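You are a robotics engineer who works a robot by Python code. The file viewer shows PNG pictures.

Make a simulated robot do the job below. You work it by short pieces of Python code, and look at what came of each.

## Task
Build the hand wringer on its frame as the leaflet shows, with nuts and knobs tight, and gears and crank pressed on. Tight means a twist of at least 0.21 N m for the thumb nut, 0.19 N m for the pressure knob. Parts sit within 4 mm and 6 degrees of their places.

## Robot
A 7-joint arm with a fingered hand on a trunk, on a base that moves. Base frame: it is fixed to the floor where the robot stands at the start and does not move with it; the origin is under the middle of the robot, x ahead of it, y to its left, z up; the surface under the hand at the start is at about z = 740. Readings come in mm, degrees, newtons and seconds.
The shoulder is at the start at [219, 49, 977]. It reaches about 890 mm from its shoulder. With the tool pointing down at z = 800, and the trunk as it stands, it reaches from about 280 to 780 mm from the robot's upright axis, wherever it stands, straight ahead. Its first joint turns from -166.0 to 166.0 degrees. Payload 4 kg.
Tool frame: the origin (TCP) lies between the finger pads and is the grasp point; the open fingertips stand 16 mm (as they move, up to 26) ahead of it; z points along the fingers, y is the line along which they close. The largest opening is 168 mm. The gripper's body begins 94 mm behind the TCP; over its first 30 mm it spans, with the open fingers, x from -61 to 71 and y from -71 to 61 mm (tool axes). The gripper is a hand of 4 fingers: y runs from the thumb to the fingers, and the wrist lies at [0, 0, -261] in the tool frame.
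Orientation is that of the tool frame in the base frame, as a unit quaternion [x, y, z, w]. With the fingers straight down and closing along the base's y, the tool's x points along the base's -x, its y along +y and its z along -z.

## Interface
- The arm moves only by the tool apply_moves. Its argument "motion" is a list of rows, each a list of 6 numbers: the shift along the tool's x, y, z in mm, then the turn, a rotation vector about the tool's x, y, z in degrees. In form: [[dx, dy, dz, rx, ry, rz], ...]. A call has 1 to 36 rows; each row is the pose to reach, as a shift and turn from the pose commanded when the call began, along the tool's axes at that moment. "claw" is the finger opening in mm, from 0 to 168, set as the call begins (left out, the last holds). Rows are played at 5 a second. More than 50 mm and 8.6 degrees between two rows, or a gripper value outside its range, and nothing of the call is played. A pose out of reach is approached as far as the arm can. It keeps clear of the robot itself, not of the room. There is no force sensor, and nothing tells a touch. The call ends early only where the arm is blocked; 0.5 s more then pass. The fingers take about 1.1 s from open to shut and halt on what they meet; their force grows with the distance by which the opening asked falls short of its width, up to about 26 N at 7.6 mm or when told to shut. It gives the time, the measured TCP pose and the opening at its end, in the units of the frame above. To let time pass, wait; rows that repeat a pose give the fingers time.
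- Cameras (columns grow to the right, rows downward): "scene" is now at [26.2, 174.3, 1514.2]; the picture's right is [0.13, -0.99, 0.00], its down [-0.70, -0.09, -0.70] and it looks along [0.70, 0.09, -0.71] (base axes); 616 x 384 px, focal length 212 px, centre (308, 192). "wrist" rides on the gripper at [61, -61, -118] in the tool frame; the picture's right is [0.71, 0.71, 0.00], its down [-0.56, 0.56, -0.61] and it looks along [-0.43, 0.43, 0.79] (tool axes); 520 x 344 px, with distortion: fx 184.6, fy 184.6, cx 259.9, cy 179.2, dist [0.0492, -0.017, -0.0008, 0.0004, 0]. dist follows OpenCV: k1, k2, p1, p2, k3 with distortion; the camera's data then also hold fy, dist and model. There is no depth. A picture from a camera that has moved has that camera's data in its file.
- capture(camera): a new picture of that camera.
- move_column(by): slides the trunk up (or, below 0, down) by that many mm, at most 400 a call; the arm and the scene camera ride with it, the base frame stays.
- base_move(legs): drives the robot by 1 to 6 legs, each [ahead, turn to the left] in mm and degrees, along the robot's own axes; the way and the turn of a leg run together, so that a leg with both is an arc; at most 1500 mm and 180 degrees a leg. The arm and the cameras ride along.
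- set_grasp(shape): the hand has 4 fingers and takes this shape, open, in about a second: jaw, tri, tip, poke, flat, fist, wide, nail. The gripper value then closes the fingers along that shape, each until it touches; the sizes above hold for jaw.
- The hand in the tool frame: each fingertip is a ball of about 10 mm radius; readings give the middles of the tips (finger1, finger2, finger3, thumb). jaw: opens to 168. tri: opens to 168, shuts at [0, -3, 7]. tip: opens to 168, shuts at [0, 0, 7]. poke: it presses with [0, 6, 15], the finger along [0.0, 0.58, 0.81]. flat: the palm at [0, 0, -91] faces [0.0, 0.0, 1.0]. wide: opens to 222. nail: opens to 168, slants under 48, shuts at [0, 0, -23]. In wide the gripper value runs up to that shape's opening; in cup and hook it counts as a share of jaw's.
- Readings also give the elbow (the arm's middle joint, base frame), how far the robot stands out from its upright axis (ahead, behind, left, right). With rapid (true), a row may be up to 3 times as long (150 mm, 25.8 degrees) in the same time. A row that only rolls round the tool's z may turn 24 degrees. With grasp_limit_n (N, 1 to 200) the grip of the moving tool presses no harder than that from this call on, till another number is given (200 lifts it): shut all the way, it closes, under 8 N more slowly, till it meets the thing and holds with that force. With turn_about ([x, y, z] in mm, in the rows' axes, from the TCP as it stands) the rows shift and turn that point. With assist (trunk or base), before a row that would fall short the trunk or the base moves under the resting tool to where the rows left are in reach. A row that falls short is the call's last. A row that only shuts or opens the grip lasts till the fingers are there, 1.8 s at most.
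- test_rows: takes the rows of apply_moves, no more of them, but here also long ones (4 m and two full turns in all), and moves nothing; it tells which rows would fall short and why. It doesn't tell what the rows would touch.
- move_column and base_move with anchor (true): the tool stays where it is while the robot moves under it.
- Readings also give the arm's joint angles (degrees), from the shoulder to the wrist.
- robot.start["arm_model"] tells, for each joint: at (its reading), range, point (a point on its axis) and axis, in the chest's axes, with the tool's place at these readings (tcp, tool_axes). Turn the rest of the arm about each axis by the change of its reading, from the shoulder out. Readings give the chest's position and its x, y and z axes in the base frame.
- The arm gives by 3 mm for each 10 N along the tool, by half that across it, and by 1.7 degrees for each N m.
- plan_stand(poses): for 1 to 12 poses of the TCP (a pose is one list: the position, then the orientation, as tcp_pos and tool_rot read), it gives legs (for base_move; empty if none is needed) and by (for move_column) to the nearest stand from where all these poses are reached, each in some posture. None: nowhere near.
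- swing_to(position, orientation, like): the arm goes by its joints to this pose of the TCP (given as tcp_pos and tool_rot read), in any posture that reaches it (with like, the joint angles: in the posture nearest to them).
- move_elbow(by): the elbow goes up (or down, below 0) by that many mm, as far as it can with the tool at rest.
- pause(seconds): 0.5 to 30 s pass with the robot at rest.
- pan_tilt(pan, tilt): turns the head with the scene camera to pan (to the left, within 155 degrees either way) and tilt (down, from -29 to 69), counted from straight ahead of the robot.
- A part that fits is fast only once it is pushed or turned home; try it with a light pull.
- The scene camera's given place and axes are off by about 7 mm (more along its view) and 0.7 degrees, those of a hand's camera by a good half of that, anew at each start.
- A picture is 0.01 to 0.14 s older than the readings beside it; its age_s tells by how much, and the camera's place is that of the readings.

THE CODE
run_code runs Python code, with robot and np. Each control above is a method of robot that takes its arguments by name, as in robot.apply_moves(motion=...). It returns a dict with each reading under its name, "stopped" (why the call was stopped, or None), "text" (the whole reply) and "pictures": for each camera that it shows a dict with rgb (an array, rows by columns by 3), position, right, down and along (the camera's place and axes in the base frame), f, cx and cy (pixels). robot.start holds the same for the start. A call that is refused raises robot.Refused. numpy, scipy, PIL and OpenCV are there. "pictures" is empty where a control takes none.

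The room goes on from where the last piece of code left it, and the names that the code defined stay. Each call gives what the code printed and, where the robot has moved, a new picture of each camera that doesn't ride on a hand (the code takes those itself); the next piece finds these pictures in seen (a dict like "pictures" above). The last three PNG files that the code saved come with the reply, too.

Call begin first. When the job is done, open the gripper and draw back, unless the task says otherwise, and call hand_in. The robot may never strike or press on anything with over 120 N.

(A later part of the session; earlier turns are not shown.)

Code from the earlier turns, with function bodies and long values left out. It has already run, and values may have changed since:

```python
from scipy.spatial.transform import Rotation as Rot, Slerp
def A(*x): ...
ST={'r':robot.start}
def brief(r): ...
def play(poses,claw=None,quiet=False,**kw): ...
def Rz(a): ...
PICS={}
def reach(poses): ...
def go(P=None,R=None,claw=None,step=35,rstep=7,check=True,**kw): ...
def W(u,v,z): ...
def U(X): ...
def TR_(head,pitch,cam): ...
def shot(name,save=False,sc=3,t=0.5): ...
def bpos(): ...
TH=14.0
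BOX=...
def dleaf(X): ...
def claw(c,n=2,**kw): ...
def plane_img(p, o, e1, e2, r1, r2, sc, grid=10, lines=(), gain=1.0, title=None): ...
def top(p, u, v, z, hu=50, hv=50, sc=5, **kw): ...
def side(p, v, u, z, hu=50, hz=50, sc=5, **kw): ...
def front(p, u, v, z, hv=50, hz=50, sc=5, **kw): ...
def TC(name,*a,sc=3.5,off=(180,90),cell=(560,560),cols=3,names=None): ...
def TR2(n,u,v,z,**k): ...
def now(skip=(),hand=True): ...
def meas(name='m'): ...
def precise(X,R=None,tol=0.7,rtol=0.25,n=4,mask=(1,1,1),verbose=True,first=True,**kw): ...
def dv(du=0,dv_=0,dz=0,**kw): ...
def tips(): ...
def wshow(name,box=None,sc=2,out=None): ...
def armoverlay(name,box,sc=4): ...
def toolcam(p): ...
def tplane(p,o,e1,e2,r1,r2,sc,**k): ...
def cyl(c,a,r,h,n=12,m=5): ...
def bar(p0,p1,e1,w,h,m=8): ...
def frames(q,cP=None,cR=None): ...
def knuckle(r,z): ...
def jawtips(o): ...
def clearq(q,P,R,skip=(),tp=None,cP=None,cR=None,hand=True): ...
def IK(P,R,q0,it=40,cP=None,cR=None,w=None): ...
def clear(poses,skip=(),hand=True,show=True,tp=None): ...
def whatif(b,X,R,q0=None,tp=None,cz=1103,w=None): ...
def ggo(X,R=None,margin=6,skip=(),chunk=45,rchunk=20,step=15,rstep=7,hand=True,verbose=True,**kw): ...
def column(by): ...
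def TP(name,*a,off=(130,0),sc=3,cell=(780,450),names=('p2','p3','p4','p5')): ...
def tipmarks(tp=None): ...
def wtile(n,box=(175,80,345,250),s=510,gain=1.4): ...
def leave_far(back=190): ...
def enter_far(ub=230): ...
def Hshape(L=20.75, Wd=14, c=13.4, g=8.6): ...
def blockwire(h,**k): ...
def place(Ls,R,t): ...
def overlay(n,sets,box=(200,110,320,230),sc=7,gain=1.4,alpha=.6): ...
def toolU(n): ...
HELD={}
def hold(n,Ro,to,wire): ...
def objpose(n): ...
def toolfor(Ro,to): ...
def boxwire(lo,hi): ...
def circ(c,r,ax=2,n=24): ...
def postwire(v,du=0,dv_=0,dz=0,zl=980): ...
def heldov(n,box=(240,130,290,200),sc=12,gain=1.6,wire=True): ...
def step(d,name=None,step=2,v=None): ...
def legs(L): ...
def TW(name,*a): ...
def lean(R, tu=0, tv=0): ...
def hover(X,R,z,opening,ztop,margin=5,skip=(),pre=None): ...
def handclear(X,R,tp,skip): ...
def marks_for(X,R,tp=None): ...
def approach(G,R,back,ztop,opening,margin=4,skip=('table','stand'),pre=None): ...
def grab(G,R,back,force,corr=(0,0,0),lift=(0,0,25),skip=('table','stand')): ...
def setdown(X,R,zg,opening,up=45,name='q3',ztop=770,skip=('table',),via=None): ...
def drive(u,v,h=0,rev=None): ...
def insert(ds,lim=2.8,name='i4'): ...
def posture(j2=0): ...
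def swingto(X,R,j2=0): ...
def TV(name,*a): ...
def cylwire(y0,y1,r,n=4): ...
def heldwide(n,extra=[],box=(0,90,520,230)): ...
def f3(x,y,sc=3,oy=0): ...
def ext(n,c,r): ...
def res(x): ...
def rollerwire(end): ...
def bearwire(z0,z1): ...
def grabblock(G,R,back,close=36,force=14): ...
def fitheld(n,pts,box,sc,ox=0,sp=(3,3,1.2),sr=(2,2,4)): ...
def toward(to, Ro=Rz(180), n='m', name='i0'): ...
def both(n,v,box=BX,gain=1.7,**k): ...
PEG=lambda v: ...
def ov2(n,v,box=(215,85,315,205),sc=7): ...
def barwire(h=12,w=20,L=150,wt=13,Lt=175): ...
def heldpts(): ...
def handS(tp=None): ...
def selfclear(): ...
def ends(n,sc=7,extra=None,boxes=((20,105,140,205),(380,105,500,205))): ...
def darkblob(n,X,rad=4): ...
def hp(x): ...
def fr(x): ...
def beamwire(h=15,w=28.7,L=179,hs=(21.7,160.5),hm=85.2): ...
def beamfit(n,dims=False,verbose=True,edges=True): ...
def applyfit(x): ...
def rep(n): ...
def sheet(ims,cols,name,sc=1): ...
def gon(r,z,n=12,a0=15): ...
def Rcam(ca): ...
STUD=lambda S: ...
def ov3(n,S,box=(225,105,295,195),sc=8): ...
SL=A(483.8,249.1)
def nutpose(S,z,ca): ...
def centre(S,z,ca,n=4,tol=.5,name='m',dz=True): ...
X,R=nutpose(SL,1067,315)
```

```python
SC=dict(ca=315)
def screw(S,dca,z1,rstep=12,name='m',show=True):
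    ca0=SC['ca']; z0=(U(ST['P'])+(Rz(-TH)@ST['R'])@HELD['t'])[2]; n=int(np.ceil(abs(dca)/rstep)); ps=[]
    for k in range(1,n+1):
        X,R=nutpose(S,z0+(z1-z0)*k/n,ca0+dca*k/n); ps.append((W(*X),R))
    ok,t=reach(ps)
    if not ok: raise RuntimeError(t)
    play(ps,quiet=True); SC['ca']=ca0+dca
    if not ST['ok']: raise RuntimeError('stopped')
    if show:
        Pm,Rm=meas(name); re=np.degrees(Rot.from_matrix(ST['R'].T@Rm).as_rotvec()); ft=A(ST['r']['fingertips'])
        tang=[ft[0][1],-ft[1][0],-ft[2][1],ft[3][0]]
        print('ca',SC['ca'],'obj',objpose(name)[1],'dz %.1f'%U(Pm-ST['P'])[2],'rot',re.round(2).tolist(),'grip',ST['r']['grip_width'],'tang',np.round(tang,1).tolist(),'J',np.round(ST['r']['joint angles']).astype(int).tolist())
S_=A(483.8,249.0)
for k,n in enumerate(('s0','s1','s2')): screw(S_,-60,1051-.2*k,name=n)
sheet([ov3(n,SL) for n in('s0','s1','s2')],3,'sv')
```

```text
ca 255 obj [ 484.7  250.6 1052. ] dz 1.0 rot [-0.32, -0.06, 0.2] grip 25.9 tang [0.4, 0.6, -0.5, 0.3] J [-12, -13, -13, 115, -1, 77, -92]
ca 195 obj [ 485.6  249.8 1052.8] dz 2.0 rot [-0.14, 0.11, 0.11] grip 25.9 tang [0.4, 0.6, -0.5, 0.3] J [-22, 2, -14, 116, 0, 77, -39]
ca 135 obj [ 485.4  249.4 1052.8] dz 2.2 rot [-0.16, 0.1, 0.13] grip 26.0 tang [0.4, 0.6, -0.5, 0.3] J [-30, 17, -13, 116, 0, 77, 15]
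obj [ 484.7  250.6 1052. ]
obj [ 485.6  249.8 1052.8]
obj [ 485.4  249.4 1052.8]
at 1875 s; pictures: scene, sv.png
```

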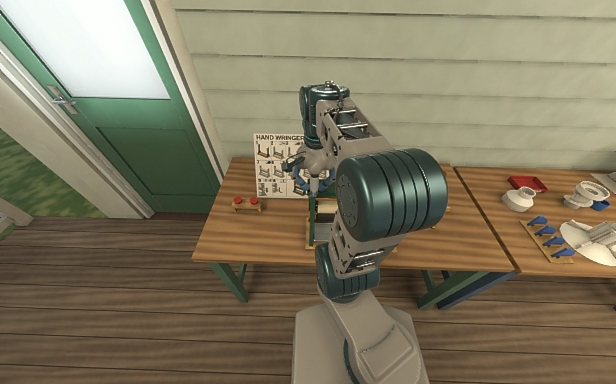

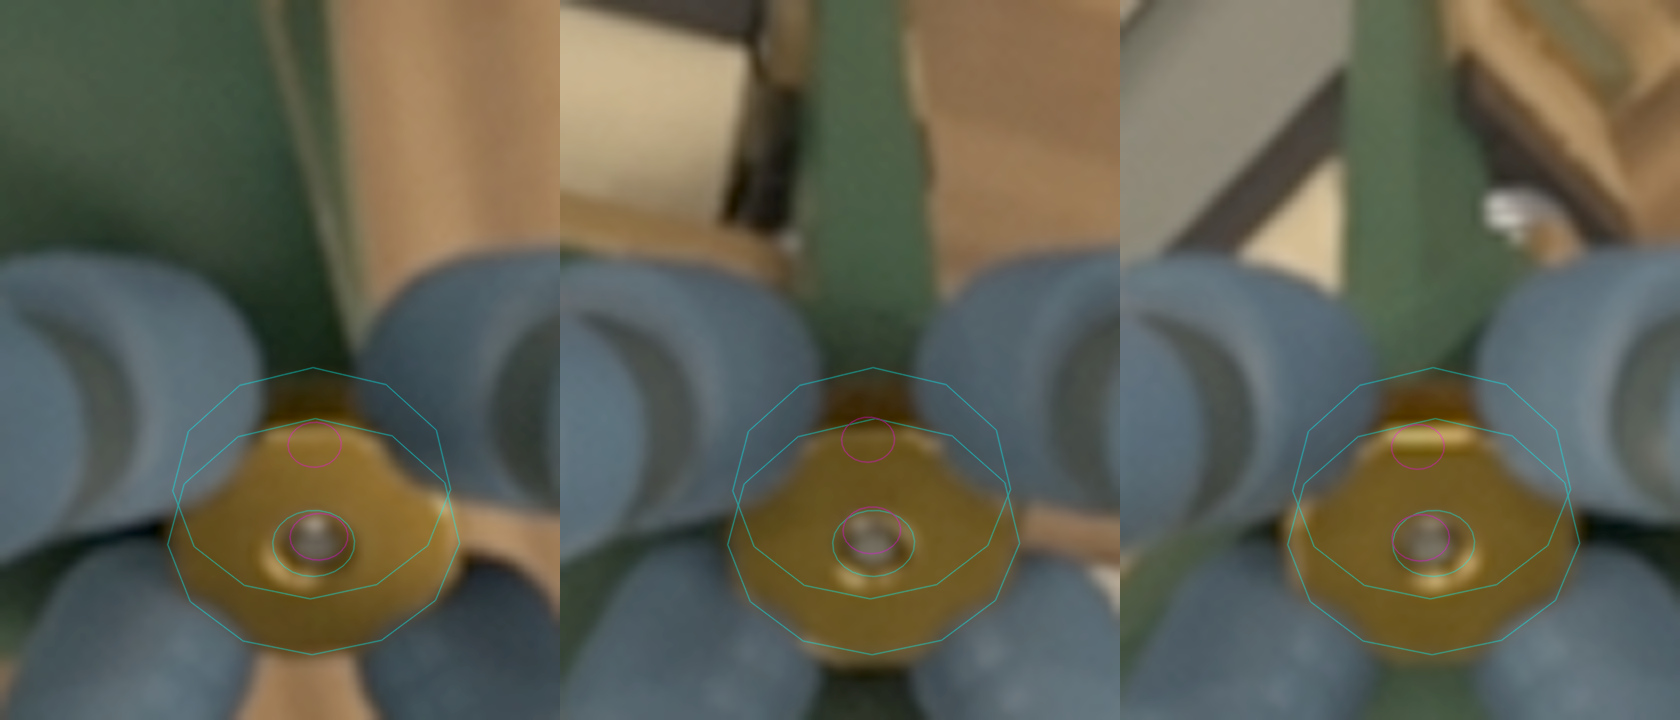

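```python
S_=A(484.2,249.2)
for k,n in enumerate(('s0','s1')): screw(S_,-75,1050.4-.2*k,name=n)
now(skip=('studL','beamF'))
step((0,0,2),'s2'); step((0,0,2),'s2'); step((0,0,1.5),'s2')
sheet([ov3(n,SL) for n in('s0','s1','s2')],3,'sv')
```

```text
ca 60 obj [ 484.2  248.5 1052. ] dz 1.6 rot [-0.02, 0.22, 0.21] grip 26.0 tang [0.4, 0.6, -0.5, 0.3] J [-41, 33, -10, 113, 0, 77, 85]
ca -15 obj [ 483.7  249.  1052.1] dz 1.9 rot [-0.09, -0.08, 0.01] grip 26.0 tang [0.4, 0.6, -0.5, 0.3] J [-50, 46, -6, 109, 0, 77, 156]
clear [('upL', (23, 'tip', 0)), ('barF', (45, 'tip', 0)), ('sprL', (60, 'tip', 0)), ('stackL', (91, 'tip', 0))] q [-50.  45.  -6. 109.  -0.  77. 156.] ikerr 0.0
meas [ 484.7  249.4 1068.7] meas-cmd [-0.6 -0.1  0.7] obj [ 483.6  249.1 1052.9] grip 26.0
meas [ 485.2  250.6 1068.7] meas-cmd [-0.1  1.  -1.3] obj [ 484.   250.2 1052.9] grip 26.0
meas [ 485.1  250.6 1069. ] meas-cmd [-0.2  1.1 -2.5] obj [ 484.   250.3 1053.2] grip 26.0
obj [ 484.2  248.5 1052. ]
obj [ 483.7  249.  1052.1]
obj [ 484.   250.3 1053.2]
at 1884 s; pictures: scene, sv.png
```

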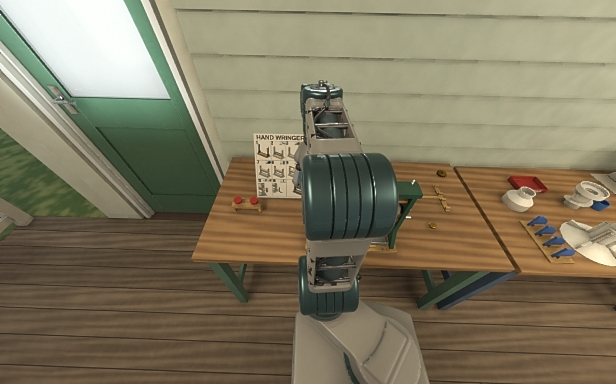

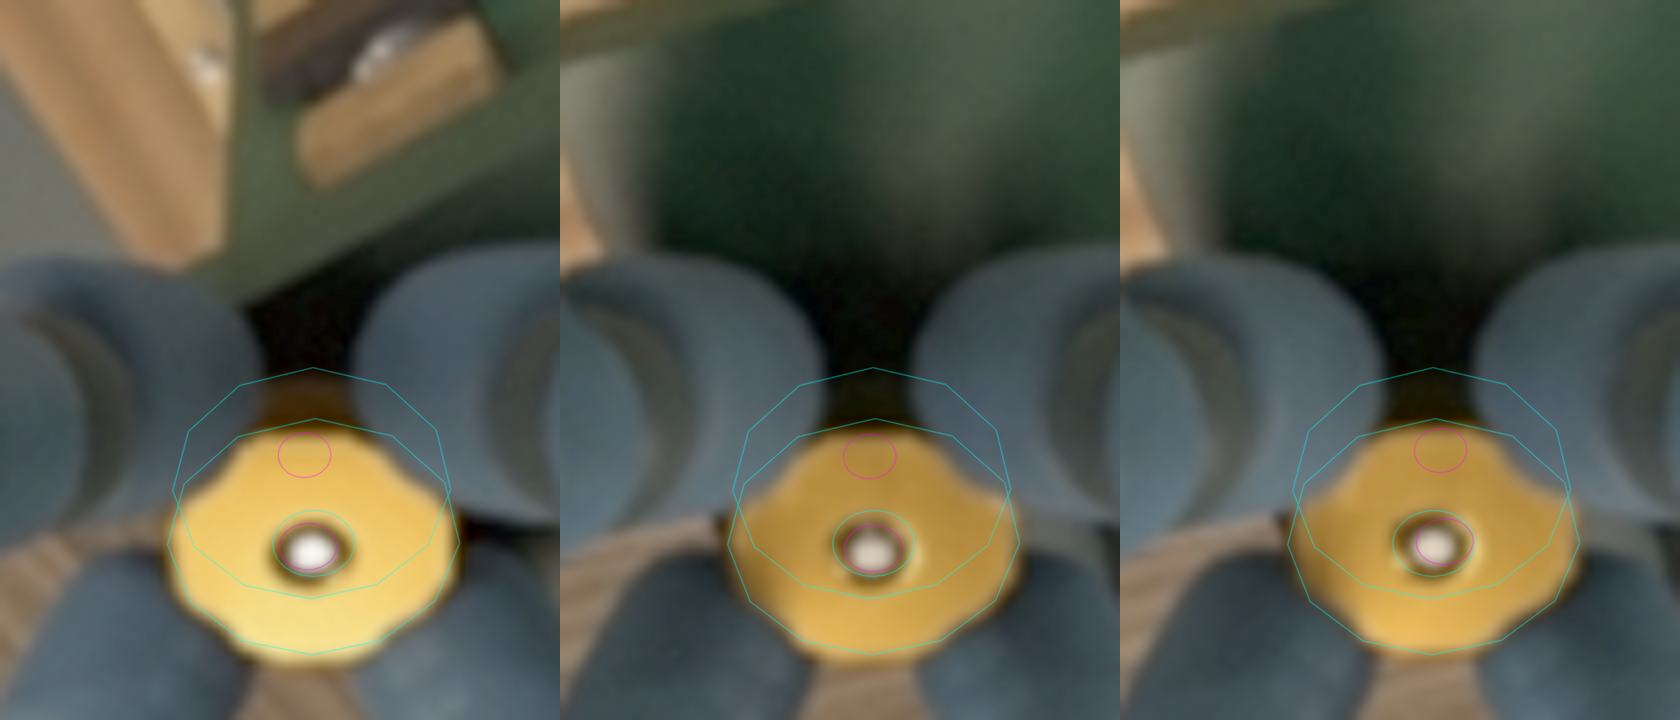

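```python
def stroke(S,z,pitch=1.0,force=12,op=42,ca0=315,span=330,parts=3,stopz=-.55,n='s'):
    screw(S,0.01,z,show=False); claw(op,n=3)
    screw(S,ca0-SC['ca'],z,rstep=22,show=False); SC['ca']=ca0
    Pm,Rm=meas('s4'); e=A(S[0],S[1],z)-objpose('s4')[1]
    r=claw(0,n=4,grasp_limit_n=force); print('closed',r['grip_width'],r['fingertips'],'free err',-e)
    for k in range(parts):
        screw(S,-span/parts,z-pitch*span/360*(k+1)/parts,rstep=16,name=n+str(k))
        Rm=PICS[n+str(k)]['avg'][1]
        if np.degrees(Rot.from_matrix(ST['R'].T@Rm).as_rotvec())[2]<stopz: print('twist'); return False
    return True
z=1052.3
for i in range(2):
    if not stroke(S_,z): break
    z-=.92
sheet([ov3(n,SL) for n in('s4','s0','s2')],3,'sv')
```

```text
Traceback (most recent call last):
  File "code179", line 13, in <module>
    if not stroke(S_,z): break
           ~~~~~~^^^^^^
  File "code179", line 3, in stroke
    screw(S,ca0-SC['ca'],z,rstep=22,show=False); SC['ca']=ca0
    ~~~~~^^^^^^^^^^^^^^^^^^^^^^^^^^^^^^^^^^^^^^
  File "code177", line 7, in screw
    if not ok: raise RuntimeError(t)
               ^^^^^^^^^^^^^^^^^^^^^
RuntimeError: would fall short: row 9, 10, 11, 12 (row 9: joint 5, 7 at its end (1 is at the shoulder); short by 1.0 mm and 65.0 degrees; another posture of the arm reaches the last pose; with assist the robot looks for a place from which the rows are in reach)
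fingertips at the last pose, as now bent (base frame): [[418.0, 330.0, 1062.0], [381.0, 352.0, 1061.0], [403.0, 388.0, 1061.0], [441.0, 367.0, 1062.0]]
at 1886 s; pictures: scene
```

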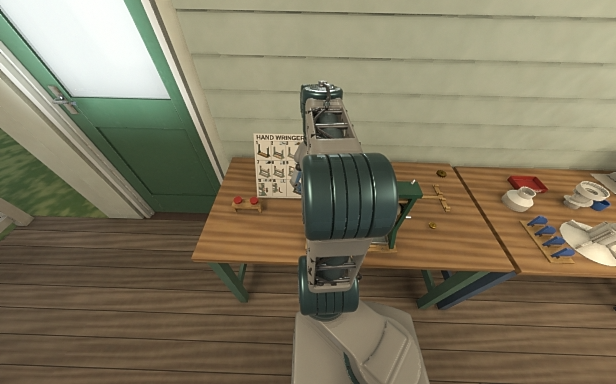

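```python
def unwind(S,z,ca0):
    d=ca0-SC['ca']; n=int(np.ceil(abs(d)/170))
    for k in range(n): screw(S,d/n,z,rstep=21,show=False)
    SC['ca']=ca0
def stroke(S,z,pitch=1.0,force=12,op=42,ca0=315,span=330,parts=3,stopz=-.55,n='s'):
    screw(S,0.01,z,show=False); claw(op,n=3); unwind(S,z,ca0)
    Pm,Rm=meas('s4'); e=A(S[0],S[1],z)-objpose('s4')[1]
    r=claw(0,n=4,grasp_limit_n=force); print('closed',r['grip_width'],r['fingertips'],'free err',-e)
    for k in range(parts):
        screw(S,-span/parts,z-pitch*span/360*(k+1)/parts,rstep=16,name=n+str(k))
        Rm=PICS[n+str(k)]['avg'][1]
        if np.degrees(Rot.from_matrix(ST['R'].T@Rm).as_rotvec())[2]<stopz: print('twist'); return False
    return True
z=1052.3
for i in range(2):
    if not stroke(S_,z): break
    z-=.92
sheet([ov3(n,SL) for n in('s4','s0','s2')],3,'sv')
```

```text
closed 26.3 [[21.3, -0.1, 5.9], [0.1, 21.4, 6.6], [-20.7, 1.0, 6.0], [-0.2, -21.0, 5.2]] free err [0.3 0.5 0.5]
ca 205.0 obj [ 486.2  249.5 1051.9] dz -0.1 rot [-0.25, 0.05, 0.28] grip 26.1 tang [-0.2, 0.2, -1.0, -0.4] J [-19, -1, -14, 116, -1, 77, -47]
ca 95.0 obj [ 483.8  248.1 1052.8] dz 1.1 rot [-0.13, 0.24, 0.42] grip 25.8 tang [-0.2, -0.1, -1.0, -0.4] J [-36, 26, -11, 114, 0, 77, 52]
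ca -15.0 obj [ 484.3  250.1 1051.4] dz 0.0 rot [-0.11, -0.05, 0.29] grip 26.0 tang [-0.2, -0.0, -1.0, -0.4] J [-50, 46, -6, 109, 0, 77, 156]
closed 24.7 [[22.4, 0.5, 5.6], [-0.3, 22.3, 6.5], [-20.8, 0.4, 7.1], [0.2, -20.0, 6.7]] free err [ 0.1 -0.9  0.5]
ca 205.0 obj [ 484.9  249.5 1051.6] dz 0.6 rot [0.04, 0.0, -0.06] grip 24.3 tang [0.5, -0.2, -0.4, 0.2] J [-20, -1, -13, 116, 0, 77, -48]
ca 95.0 obj [ 485.3  250.1 1050.9] dz 0.1 rot [-0.02, -0.35, 0.59] grip 24.3 tang [-0.1, -0.2, -0.4, 0.2] J [-37, 27, -10, 114, 1, 77, 51]
ca -15.0 obj [ 484.2  249.5 1050.8] dz 0.4 rot [-0.25, 0.19, 0.16] grip 23.7 tang [-0.2, -0.2, -0.4, 0.2] J [-50, 46, -5, 108, 1, 77, 155]
obj [ 484.3  248.3 1051.9]
obj [ 484.9  249.5 1051.6]
obj [ 484.2  249.5 1050.8]
at 1918 s; pictures: scene, sv.png
```

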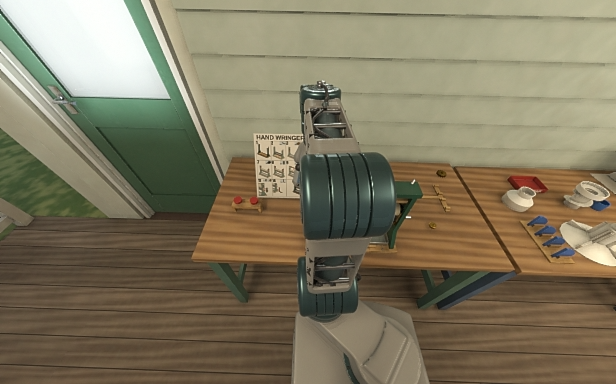

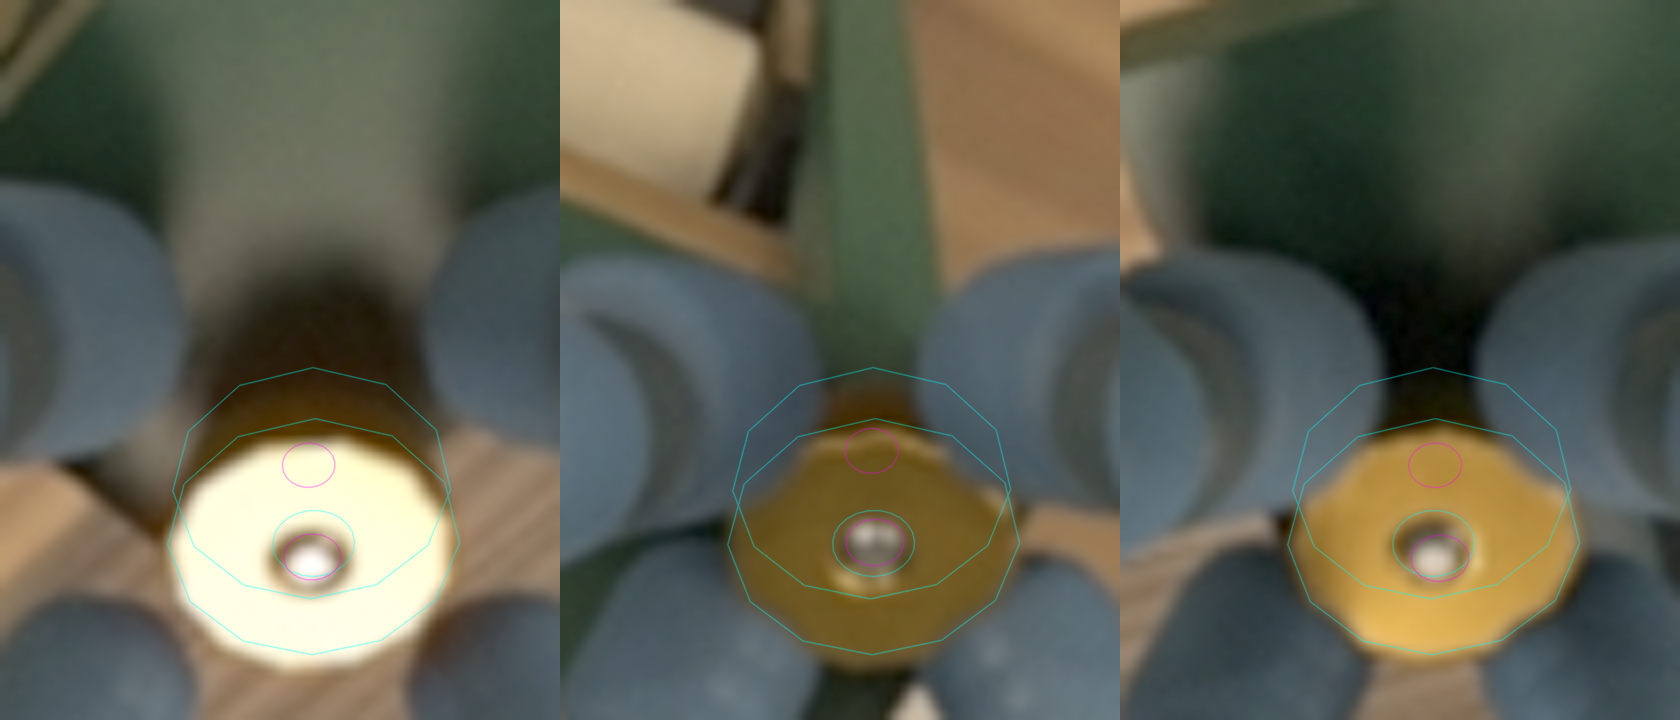

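```python
def survey(S,z,zt,op=56,cas=(30,120,210,300),r=14.5,hu=22):
    screw(S,0.01,z,show=False); claw(op,n=4); ims=[]
    for ca in cas:
        unwind(S,z,ca); meas('v%d'%ca)
        c=[[(S[1]+r*np.cos(a),S[0]+r*np.sin(a)) for a in np.linspace(0,6.3,40)]]
        ims.append(top('v%d'%ca,round(S[0]),round(S[1]),zt,hu,hu,440/2/hu,gain=1.2,grid=5,lines=c))
    sheet(ims,4,'sv')
survey(S_,1050.5,1061)
```

```text
at 1928 s; pictures: scene, sv.png
```

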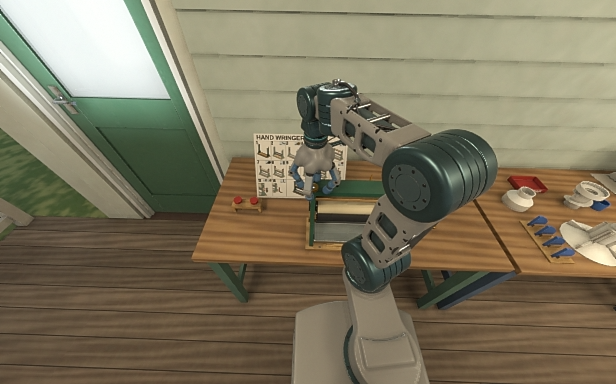

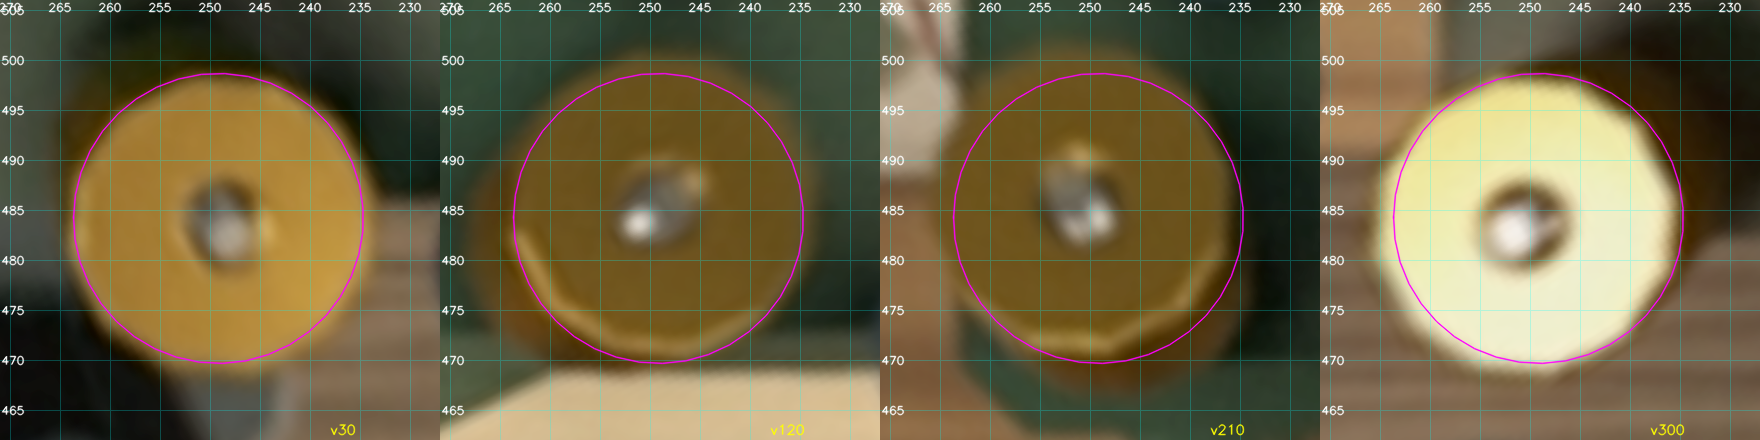

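```python
S_=A(484.4,249.5); z=1050.5
for i in range(3):
    if not stroke(S_,z,parts=2): break
    z-=.8
survey(S_,z,1061)
```

```text
closed 24.5 [[21.5, -0.1, 5.7], [-0.2, 23.2, 7.0], [-20.7, 0.1, 5.7], [-0.4, -19.6, 6.5]] free err [-0.7  0.6  1.3]
ca 150.0 obj [ 484.8  248.5 1050.6] dz 0.6 rot [0.0, -0.29, 0.26] grip 24.3 tang [-0.1, 0.2, -0.1, -0.4] J [-29, 14, -13, 116, 1, 77, 1]
ca -15.0 obj [ 484.4  250.6 1049.5] dz -0.1 rot [-0.05, -0.02, -0.04] grip 24.6 tang [-0.1, 0.2, -0.1, -0.4] J [-50, 46, -6, 109, 0, 77, 155]
closed 23.0 [[21.0, -0.4, 6.2], [-0.1, 22.0, 6.8], [-21.7, -0.5, 6.4], [0.4, -19.2, 6.1]] free err [-0.7 -0.7  1. ]
ca 150.0 obj [ 485.3  250.2 1050.3] dz 1.1 rot [-0.42, -0.02, 0.11] grip 23.0 tang [0.1, 0.1, 0.5, 0.4] J [-30, 15, -13, 116, 0, 76, 1]
ca -15.0 obj [ 486.2  250.4 1049.6] dz 0.8 rot [-0.06, 0.33, -0.19] grip 23.7 tang [-0.5, 0.1, 0.5, -0.1] J [-50, 46, -5, 109, 1, 77, 154]
closed 24.2 [[21.6, -0.1, 6.0], [0.1, 22.6, 7.0], [-21.3, 0.4, 5.9], [-0.2, -19.6, 5.8]] free err [ 0.3 -0.7  1.3]
ca 150.0 obj [ 486.3  250.4 1049.3] dz 0.8 rot [-0.27, 0.06, -0.13] grip 24.6 tang [0.3, -0.3, -0.4, -0.4] J [-30, 15, -12, 116, 0, 77, 1]
ca -15.0 obj [ 485.8  252.2 1050.1] dz 2.1 rot [0.05, 0.43, -0.42] grip 24.6 tang [0.0, 0.7, -0.3, 0.0] J [-51, 46, -5, 108, 2, 77, 154]
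at 1981 s; pictures: scene, sv.png
```

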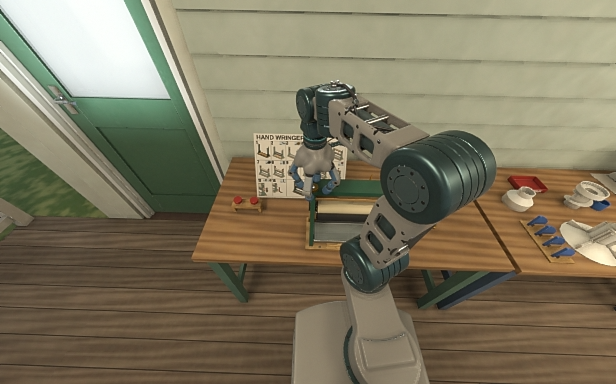

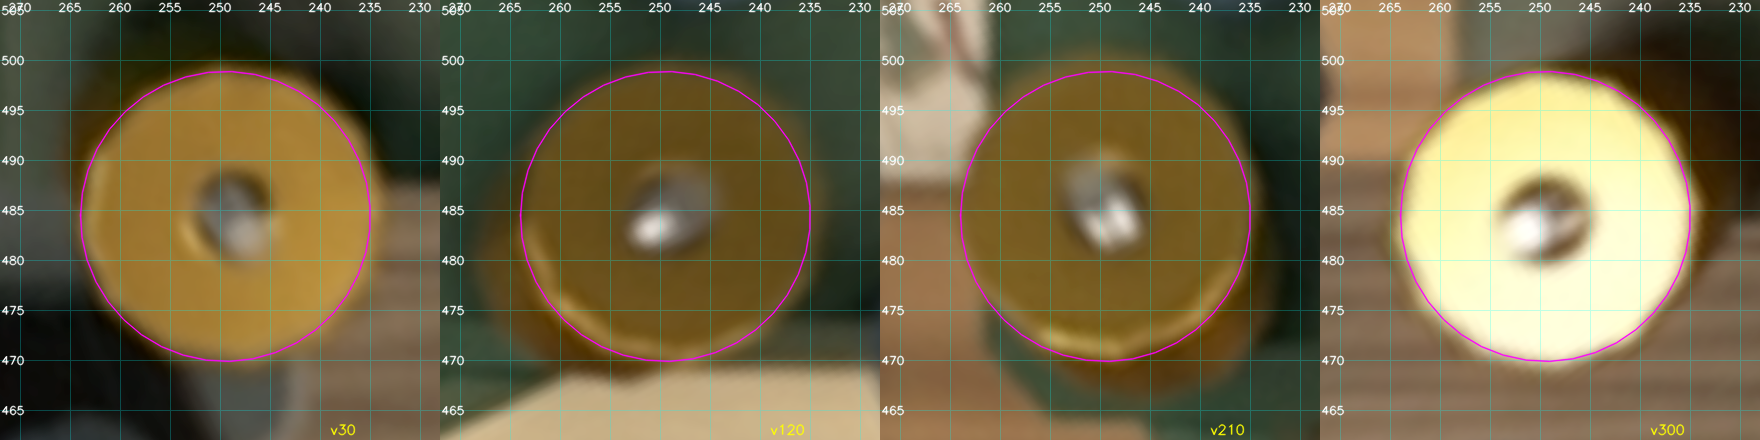

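```python
for ca in(30,120,210,300): PICS['w%d'%ca]=PICS['v%d'%ca]
z=1049
stroke(S_,z,span=315,parts=3)
survey(S_,z,1061)
c=[]
sheet([top(p_+'%d'%ca,484,249,1061.3,22,22,10,gain=1.2,grid=0) for p_ in 'wv' for ca in(30,120,210,300)],4,'sv')
```

```text
closed 23.5 [[21.9, 0.0, 5.7], [-0.4, 22.9, 6.2], [-21.1, -0.7, 7.0], [0.4, -19.0, 6.1]] free err [0.2 1.  1.4]
ca 210.0 obj [ 485.1  250.  1050.2] dz 1.5 rot [0.17, -0.24, -0.99] grip 23.5 tang [0.0, -0.5, 0.7, -1.3] J [-20, -1, -13, 116, 1, 77, -55]
twist
at 2000 s; pictures: scene, sv.png
```

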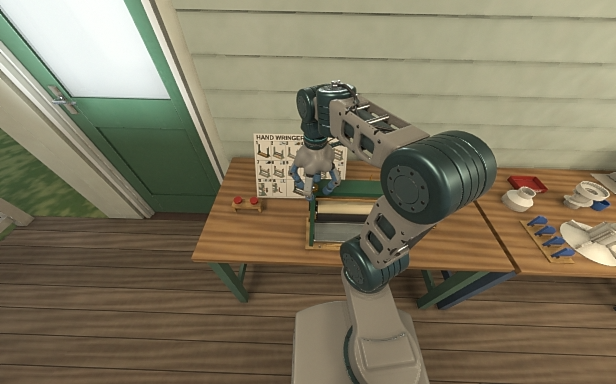

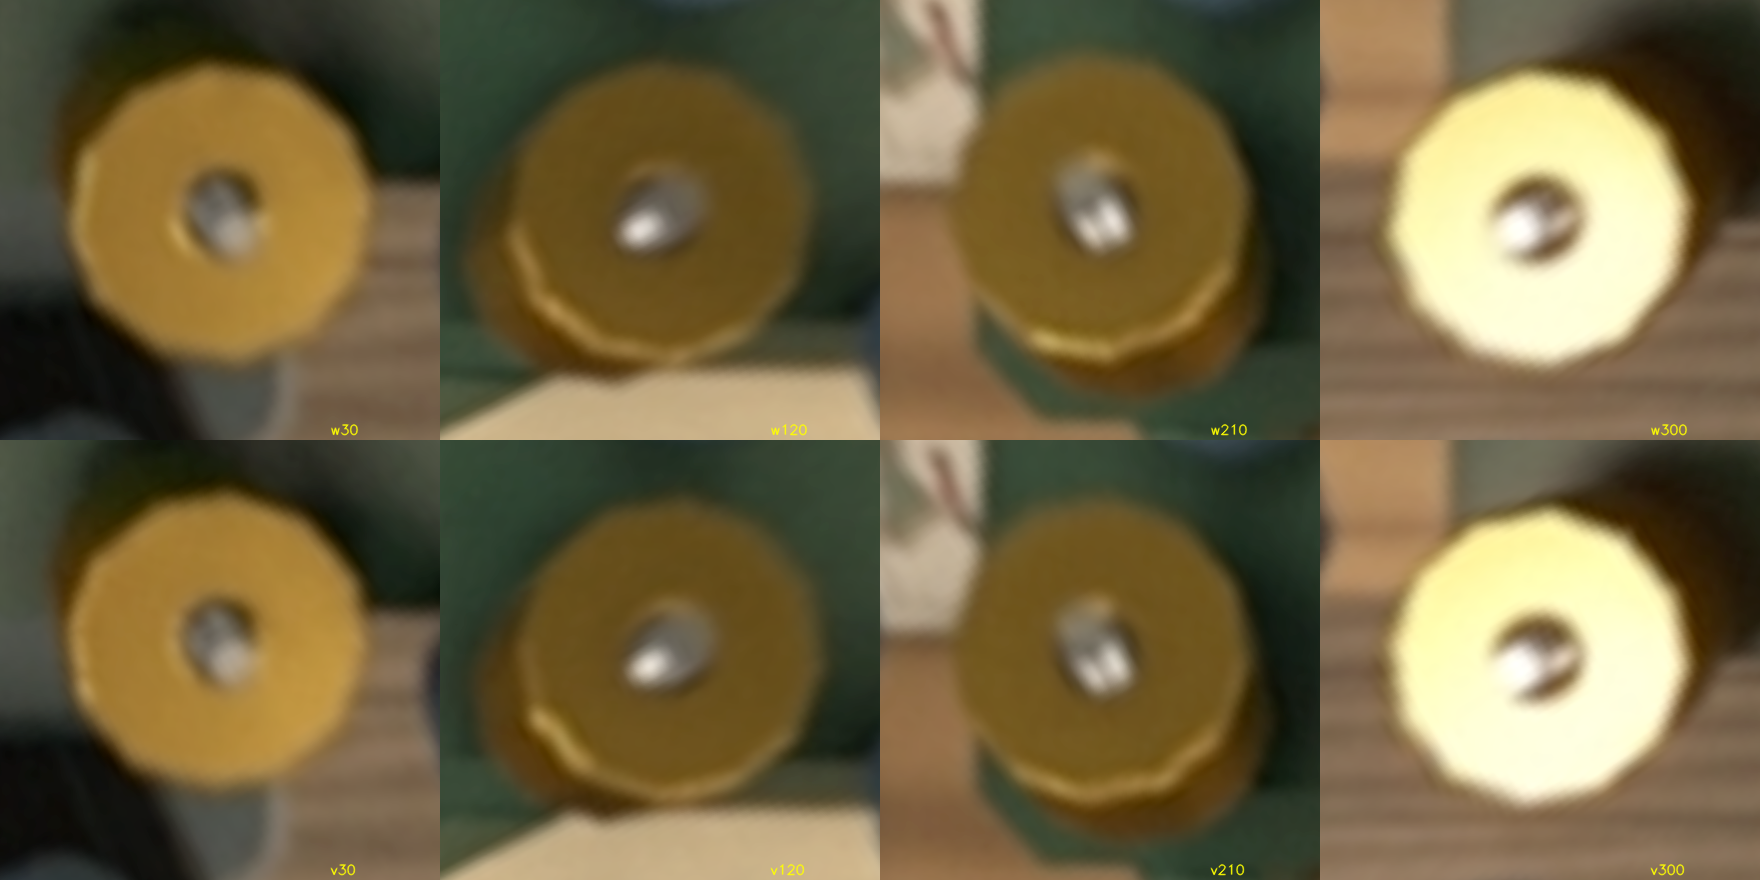

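```python
HN=dict(HELD); HELD.clear()
BOX['nutL']=((469,234,1046),(500,265,1066))
dv(0,0,35,step=12,quiet=True)
go(W(480,249,1100),Rcam(210),rstep=15,quiet=True)
ggo((470,200,1125),TR_(0,80,180),chunk=60,step=20,margin=10)
legs([[-300,0]])
u0,v0,h0=bpos()
for X in((470,249,1142),(500,249,1142)): whatif(bpos(),X,TR_(0,0,180),q0=[-20,0,0,100,0,-20,-45])
ggo((260,200,1125),TR_(0,45,180),chunk=60,step=20,margin=10)
ggo((400,249,1142),TR_(0,0,180),chunk=60,step=20,margin=10)
ggo((480,249,1140),TR_(0,0,180),chunk=40,step=20,margin=10); shot('k0')
sheet([front('k0',484,249,1050,40,30,12,gain=1.5,grid=5),wtile('k0',box=(160,0,360,150),s=800)],2,'sv')
```

```text
clear [('nutL', (44, 'tip', 0)), ('studL', (52, 'tip', 0)), ('beamF', (65, 'tip', 0)), ('upL', (82, 'tip', 0))] q [-25.   8. -28. 117.  21.  81. -47.] ikerr 0.0
base [1.3, 94.8, 15.2] -> [-288.2, 15.5, 15.4] None stands out [504.0, 257.0, 267.0, 267.0]
t 2007.6 tcp [ 114.6  227.8 1125.9] err [ 0.9 -0.4 -0.5] rot err 0.1 grip 54.7 J [-25.4, 7.9, -27.6, 116.5, 21.6, 81.1, -47.9] 
stand [-275.7   84.7    1.4]
(np.float64(-275.6953797856921), np.float64(84.71308968998224), 1.4000000000000004) (470, 249, 1142) [-35.  17.  16. 128.  32. -50. -20.] e 0.0 [('nutL', (37, 'tip')), ('studL', (46, 'tip')), ('beamF', (52, 'tip')), ('upL', (75, 'tip'))]
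(np.float64(-275.6953797856921), np.float64(84.71308968998224), 1.4000000000000004) (500, 249, 1142) [-32.  15.  20. 122.  29. -48. -23.] e 0.2 [('nutL', (32, 'fing')), ('beamF', (39, 'fing')), ('studL', (42, 'tip')), ('upL', (67, 'fing'))]
clear [('nutL', (189, 'tip', 0)), ('studL', (202, 'tip', 0)), ('beamF', (204, 'tip', 0)), ('upL', (213, 'tip', 0))] q [-27.   6. -39. 138.  19.  37. -41.] ikerr 0.0
clear [('nutL', (70, 'tip', 0)), ('studL', (83, 'tip', 0)), ('beamF', (88, 'tip', 0)), ('upL', (103, 'tip', 0))] q [-45.  28.   5. 141.  31. -52. -20.] ikerr 0.0
clear [('nutL', (33, 'tip', 0)), ('studL', (42, 'tip', 0)), ('beamF', (47, 'tip', 0)), ('upL', (71, 'tip', 0))] q [-37.  21.  16. 125.  26. -48. -25.] ikerr 0.0
at 2016 s; pictures: scene, sv.png
```

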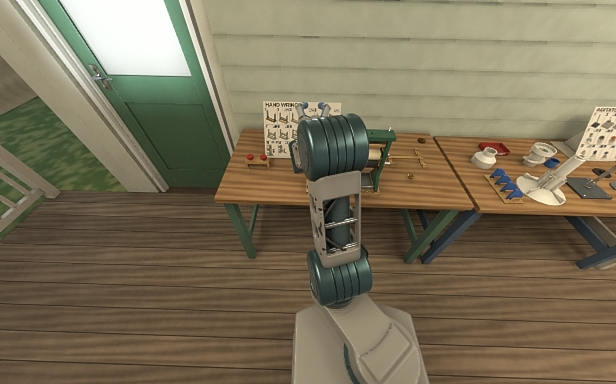

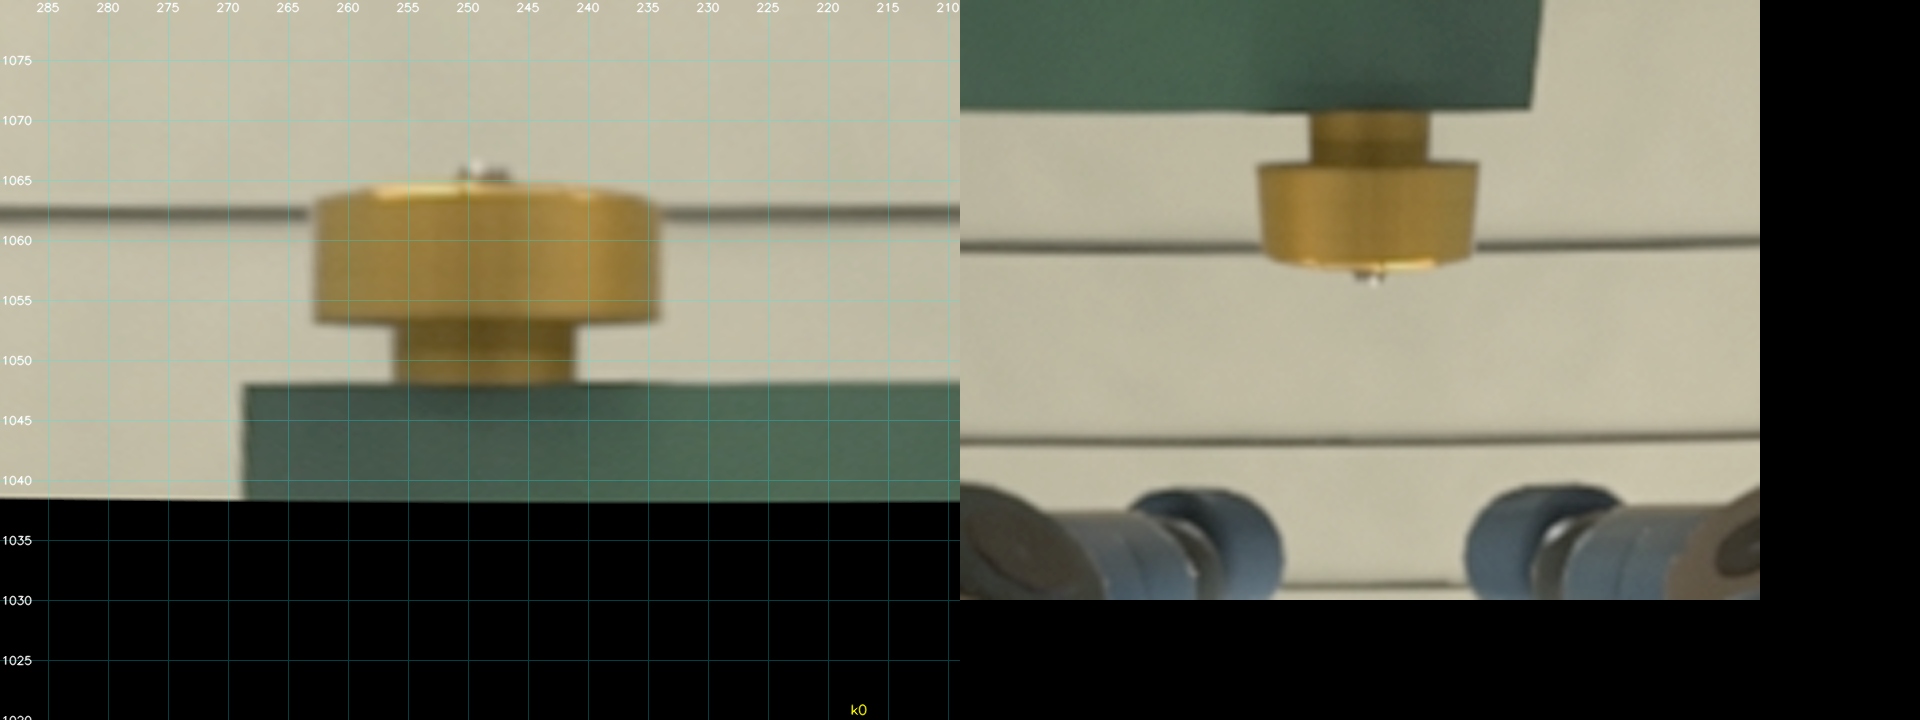

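```python
ggo((400,249,1142),TR_(0,0,180),chunk=60,step=20,margin=10,verbose=False)
ggo((260,180,1125),TR_(0,45,180),chunk=60,step=20,margin=10,verbose=False)
u0,v0,h0=bpos()
swingto((u0+440,v0,1125),TR_(h0,80,180))
legs([[300,0]])
HELD.update(HN); HELD['chk']=False
ggo((480,240,1100),Rcam(210),chunk=60,step=20,margin=10)
SC['ca']=210; claw(44)
X,R=nutpose(S_,1065,210); go(W(*X),R,step=10,quiet=True); unwind(S_,1065,305); screw(S_,.01,1050,name='s4')
sheet([ov3('s4',SL)],1,'sv')
```

```text
like [  3.  -0. -33. 120.  -4.  83. -44.] 0.1 clear 192
t 2023.7 tcp [ 140.8  122.3 1125.4] err [1.8 0.3 0.4] rot err 0.4 grip 54.9 J [3.1, 0.5, -33.5, 120.6, -7.3, 82.5, -41.6] 
base [-287.9, 15.6, 15.4] -> [-6.8, 95.1, 14.7] None stands out [501.0, 262.0, 267.0, 267.0]
t 2026.6 tcp [ 426.2  199.4 1124.4] err [ 0.4  1.7 -0.7] rot err 0.1 grip 54.9 J [2.8, 0.6, -33.2, 120.5, -7.1, 82.5, -41.7] 
stand [16.1 94.   0.7]
clear [('nutL', (17, 'tip', 0)), ('studL', (26, 'tip', 0)), ('beamF', (34, 'tip', 0)), ('upL', (53, 'tip', 0))] q [-18.  -3. -14. 110.  -0.  84. -53.] ikerr 0.0
ca 305.01 obj [ 484.   249.5 1049.8] dz -0.2 rot [0.01, -0.03, 0.03] grip 43.8 tang [-0.4, -0.6, 0.1, -0.8] J [-4, -25, -9, 112, 0, 77, -139]
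obj [ 484.   249.5 1049.8]
at 2035 s; pictures: scene, sv.png
```

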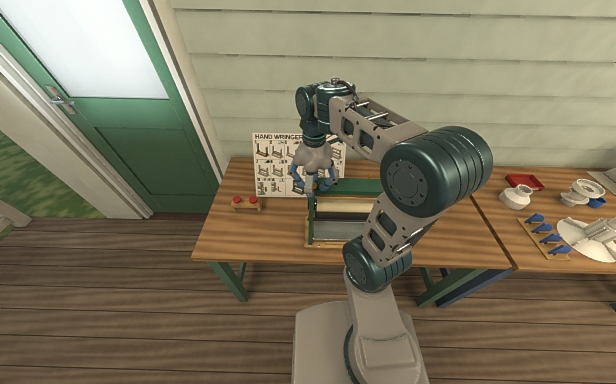

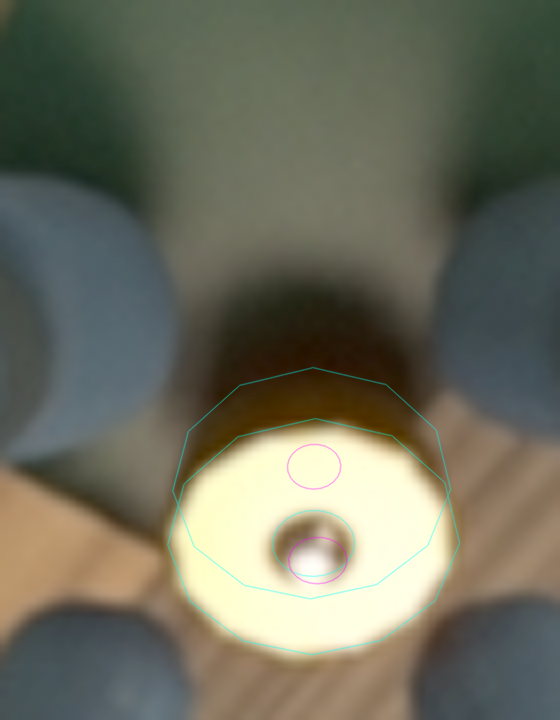

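```python
def lag(name='m'):
    Pm,Rm=meas(name); re=np.degrees(Rot.from_matrix(ST['R'].T@Rm).as_rotvec()); ft=A(ST['r']['fingertips']); tg=np.mean([ft[0][1],-ft[1][0],-ft[2][1],ft[3][0]])
    return re[2],tg,U(Pm-ST['P'])
def twist(S,z,steps,n='t'):
    for k,d in enumerate(steps):
        screw(S,-d,z,show=False,rstep=6); l,tg,e=lag(n+str(k%8)); print('turned',round(d,1),'ca',round(SC['ca']),'lag %.2f'%l,'finger %.2f'%tg,'err',e,'grip',ST['r']['grip_width'])
screw(S_,.01,1048,show=False); print('free',lag('t9'))
r=claw(0,n=4,grasp_limit_n=15); print('closed',lag('t8'),r['fingertips'])
twist(S_,1048,[2,2,3,3,5,5,10,10])
sheet([wtile(n,box=(230,135,290,195),s=420) for n in('t8','t1','t3','t4','t5','t6','t7')],4,'sv')
```

```text
free (np.float64(0.060035046489141444), np.float64(-0.42500000000000004), array([-0.4, -0.1,  1.3]))
closed (np.float64(-0.25601093531757424), np.float64(-0.125), array([ 0. , -0.6,  1.6])) [[21.3, 0.0, 5.2], [0.2, 21.7, 6.6], [-21.5, 0.0, 5.6], [-0.3, -20.1, 6.1]]
turned 2 ca 303 lag -0.74 finger -0.12 err [ 0.2 -0.4  1.8] grip 25.6
turned 2 ca 301 lag -1.06 finger -0.12 err [-0.5 -0.9  1.5] grip 25.6
turned 3 ca 298 lag -1.06 finger -0.12 err [-0.  -0.5  1.6] grip 25.3
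turned 3 ca 295 lag -0.98 finger -0.03 err [ 0.7 -0.5  1.7] grip 25.2
turned 5 ca 290 lag -0.15 finger -0.20 err [ 1.8 -0.5  1.4] grip 24.6
turned 5 ca 285 lag -0.00 finger -0.20 err [ 0.9 -0.1  1.8] grip 24.5
turned 10 ca 275 lag -0.41 finger -0.05 err [0.4 0.1 2.3] grip 24.6
turned 10 ca 265 lag -1.03 finger -0.05 err [0.  1.  2.1] grip 24.9
at 2048 s; pictures: scene, sv.png
```

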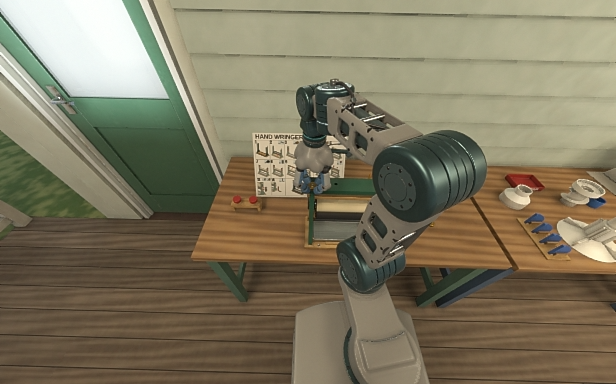

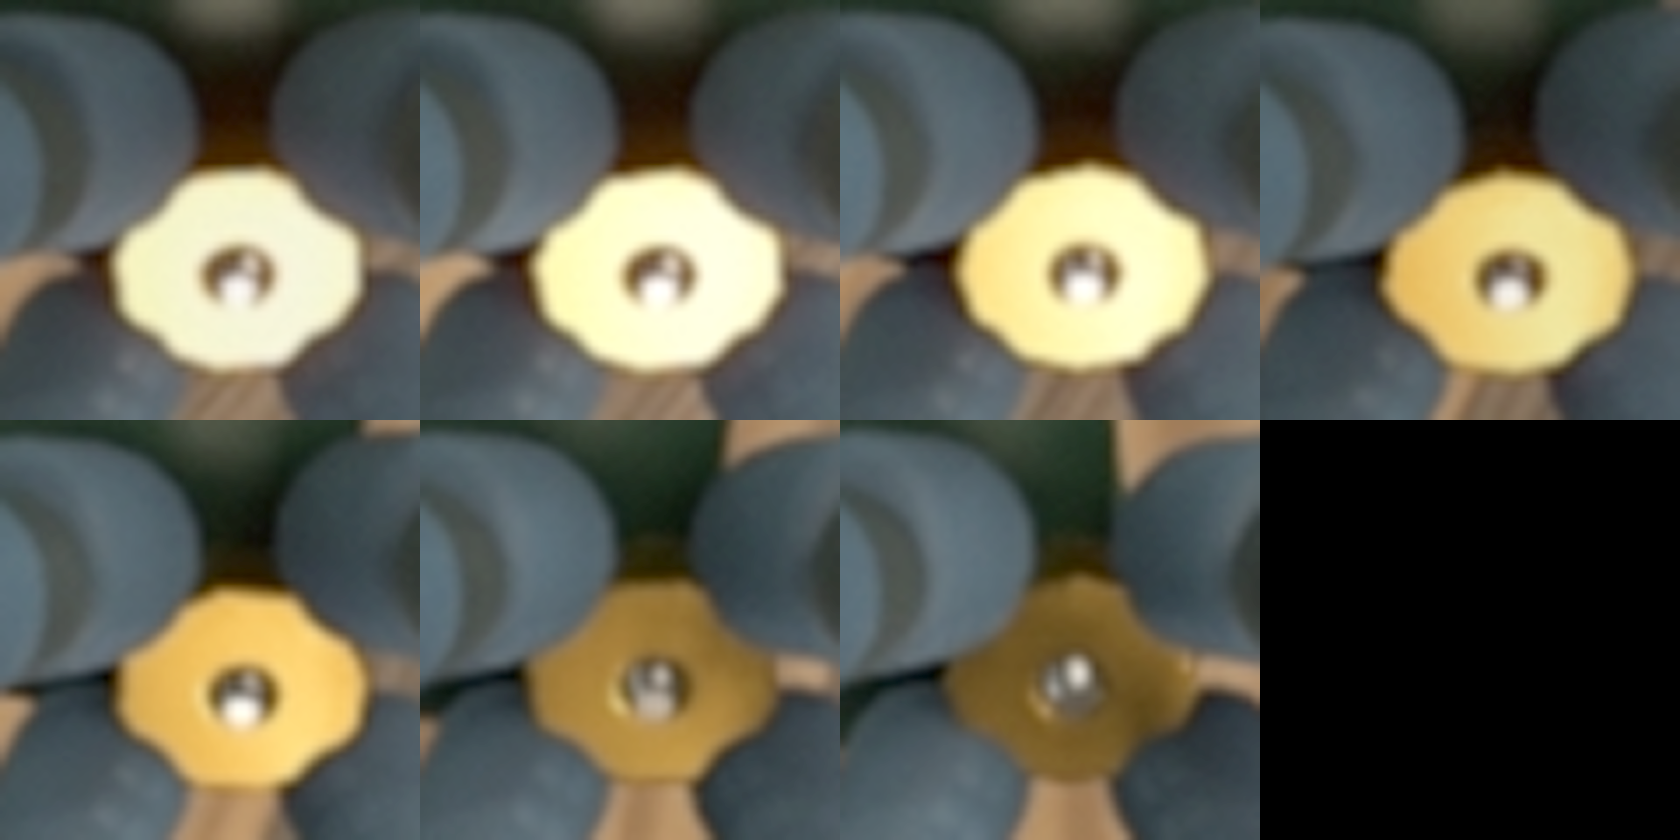

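```python
claw(44,n=3); HELD.clear(); dv(0,0,40,step=12,quiet=True)
go(W(480,245,1105),Rcam(200),rstep=15,quiet=True)
ggo((490,90,1120),TR_(0,80,180),chunk=80,step=25,margin=10,verbose=False)
ggo((520,-220,1110),TR_(-10,80,180),chunk=80,step=25,margin=10)
Rn=Rcam(180)
ggo((560,-280,900),Rn,chunk=80,step=25,margin=10); shot('n0')
approach((566,-282,758.5),Rn,35,752,46,skip=('table','stand','nutA'))
sheet([top(n,566,-282,752,22,22,16,gain=1.4,grid=5) for n in('n0','m')],2,'sv1')
```

```text
clear [('beamF', (104, 'tip', 0)), ('studR', (114, 'tip', 0)), ('upR', (124, 'tip', 0)), ('barF', (131, 'tip', 0))] q [ 34.  11.   3.  92. -24.  76. -56.] ikerr 0.0
clear [('shaft1', (114, 'fing', 0)), ('shaft2', (120, 'fing', 0)), ('nutA', (130, 'tip', 0)), ('stackR', (137, 'fing', 0))] q [ 34.   6.  35.  87.  -0.  57. -84.] ikerr 0.0
at [ 566.6 -281.7  793.4] err [ 0.6  0.3 -0.1] rot [0.14, -0.08, 0.15] iters 1 cmd off [ 0.7 -0.  -0.6]
clear [('rack', (51, 'tip', 0)), ('beamF', (106, 'fore', 0)), ('shaft1', (115, 'fing', 0)), ('studR', (118, 'fore', 0))] q [ 34.   6.  50.  86.  -0.  44. -84.] ikerr 0.0
at 2071 s; pictures: scene, sv.png, sv1.png
```

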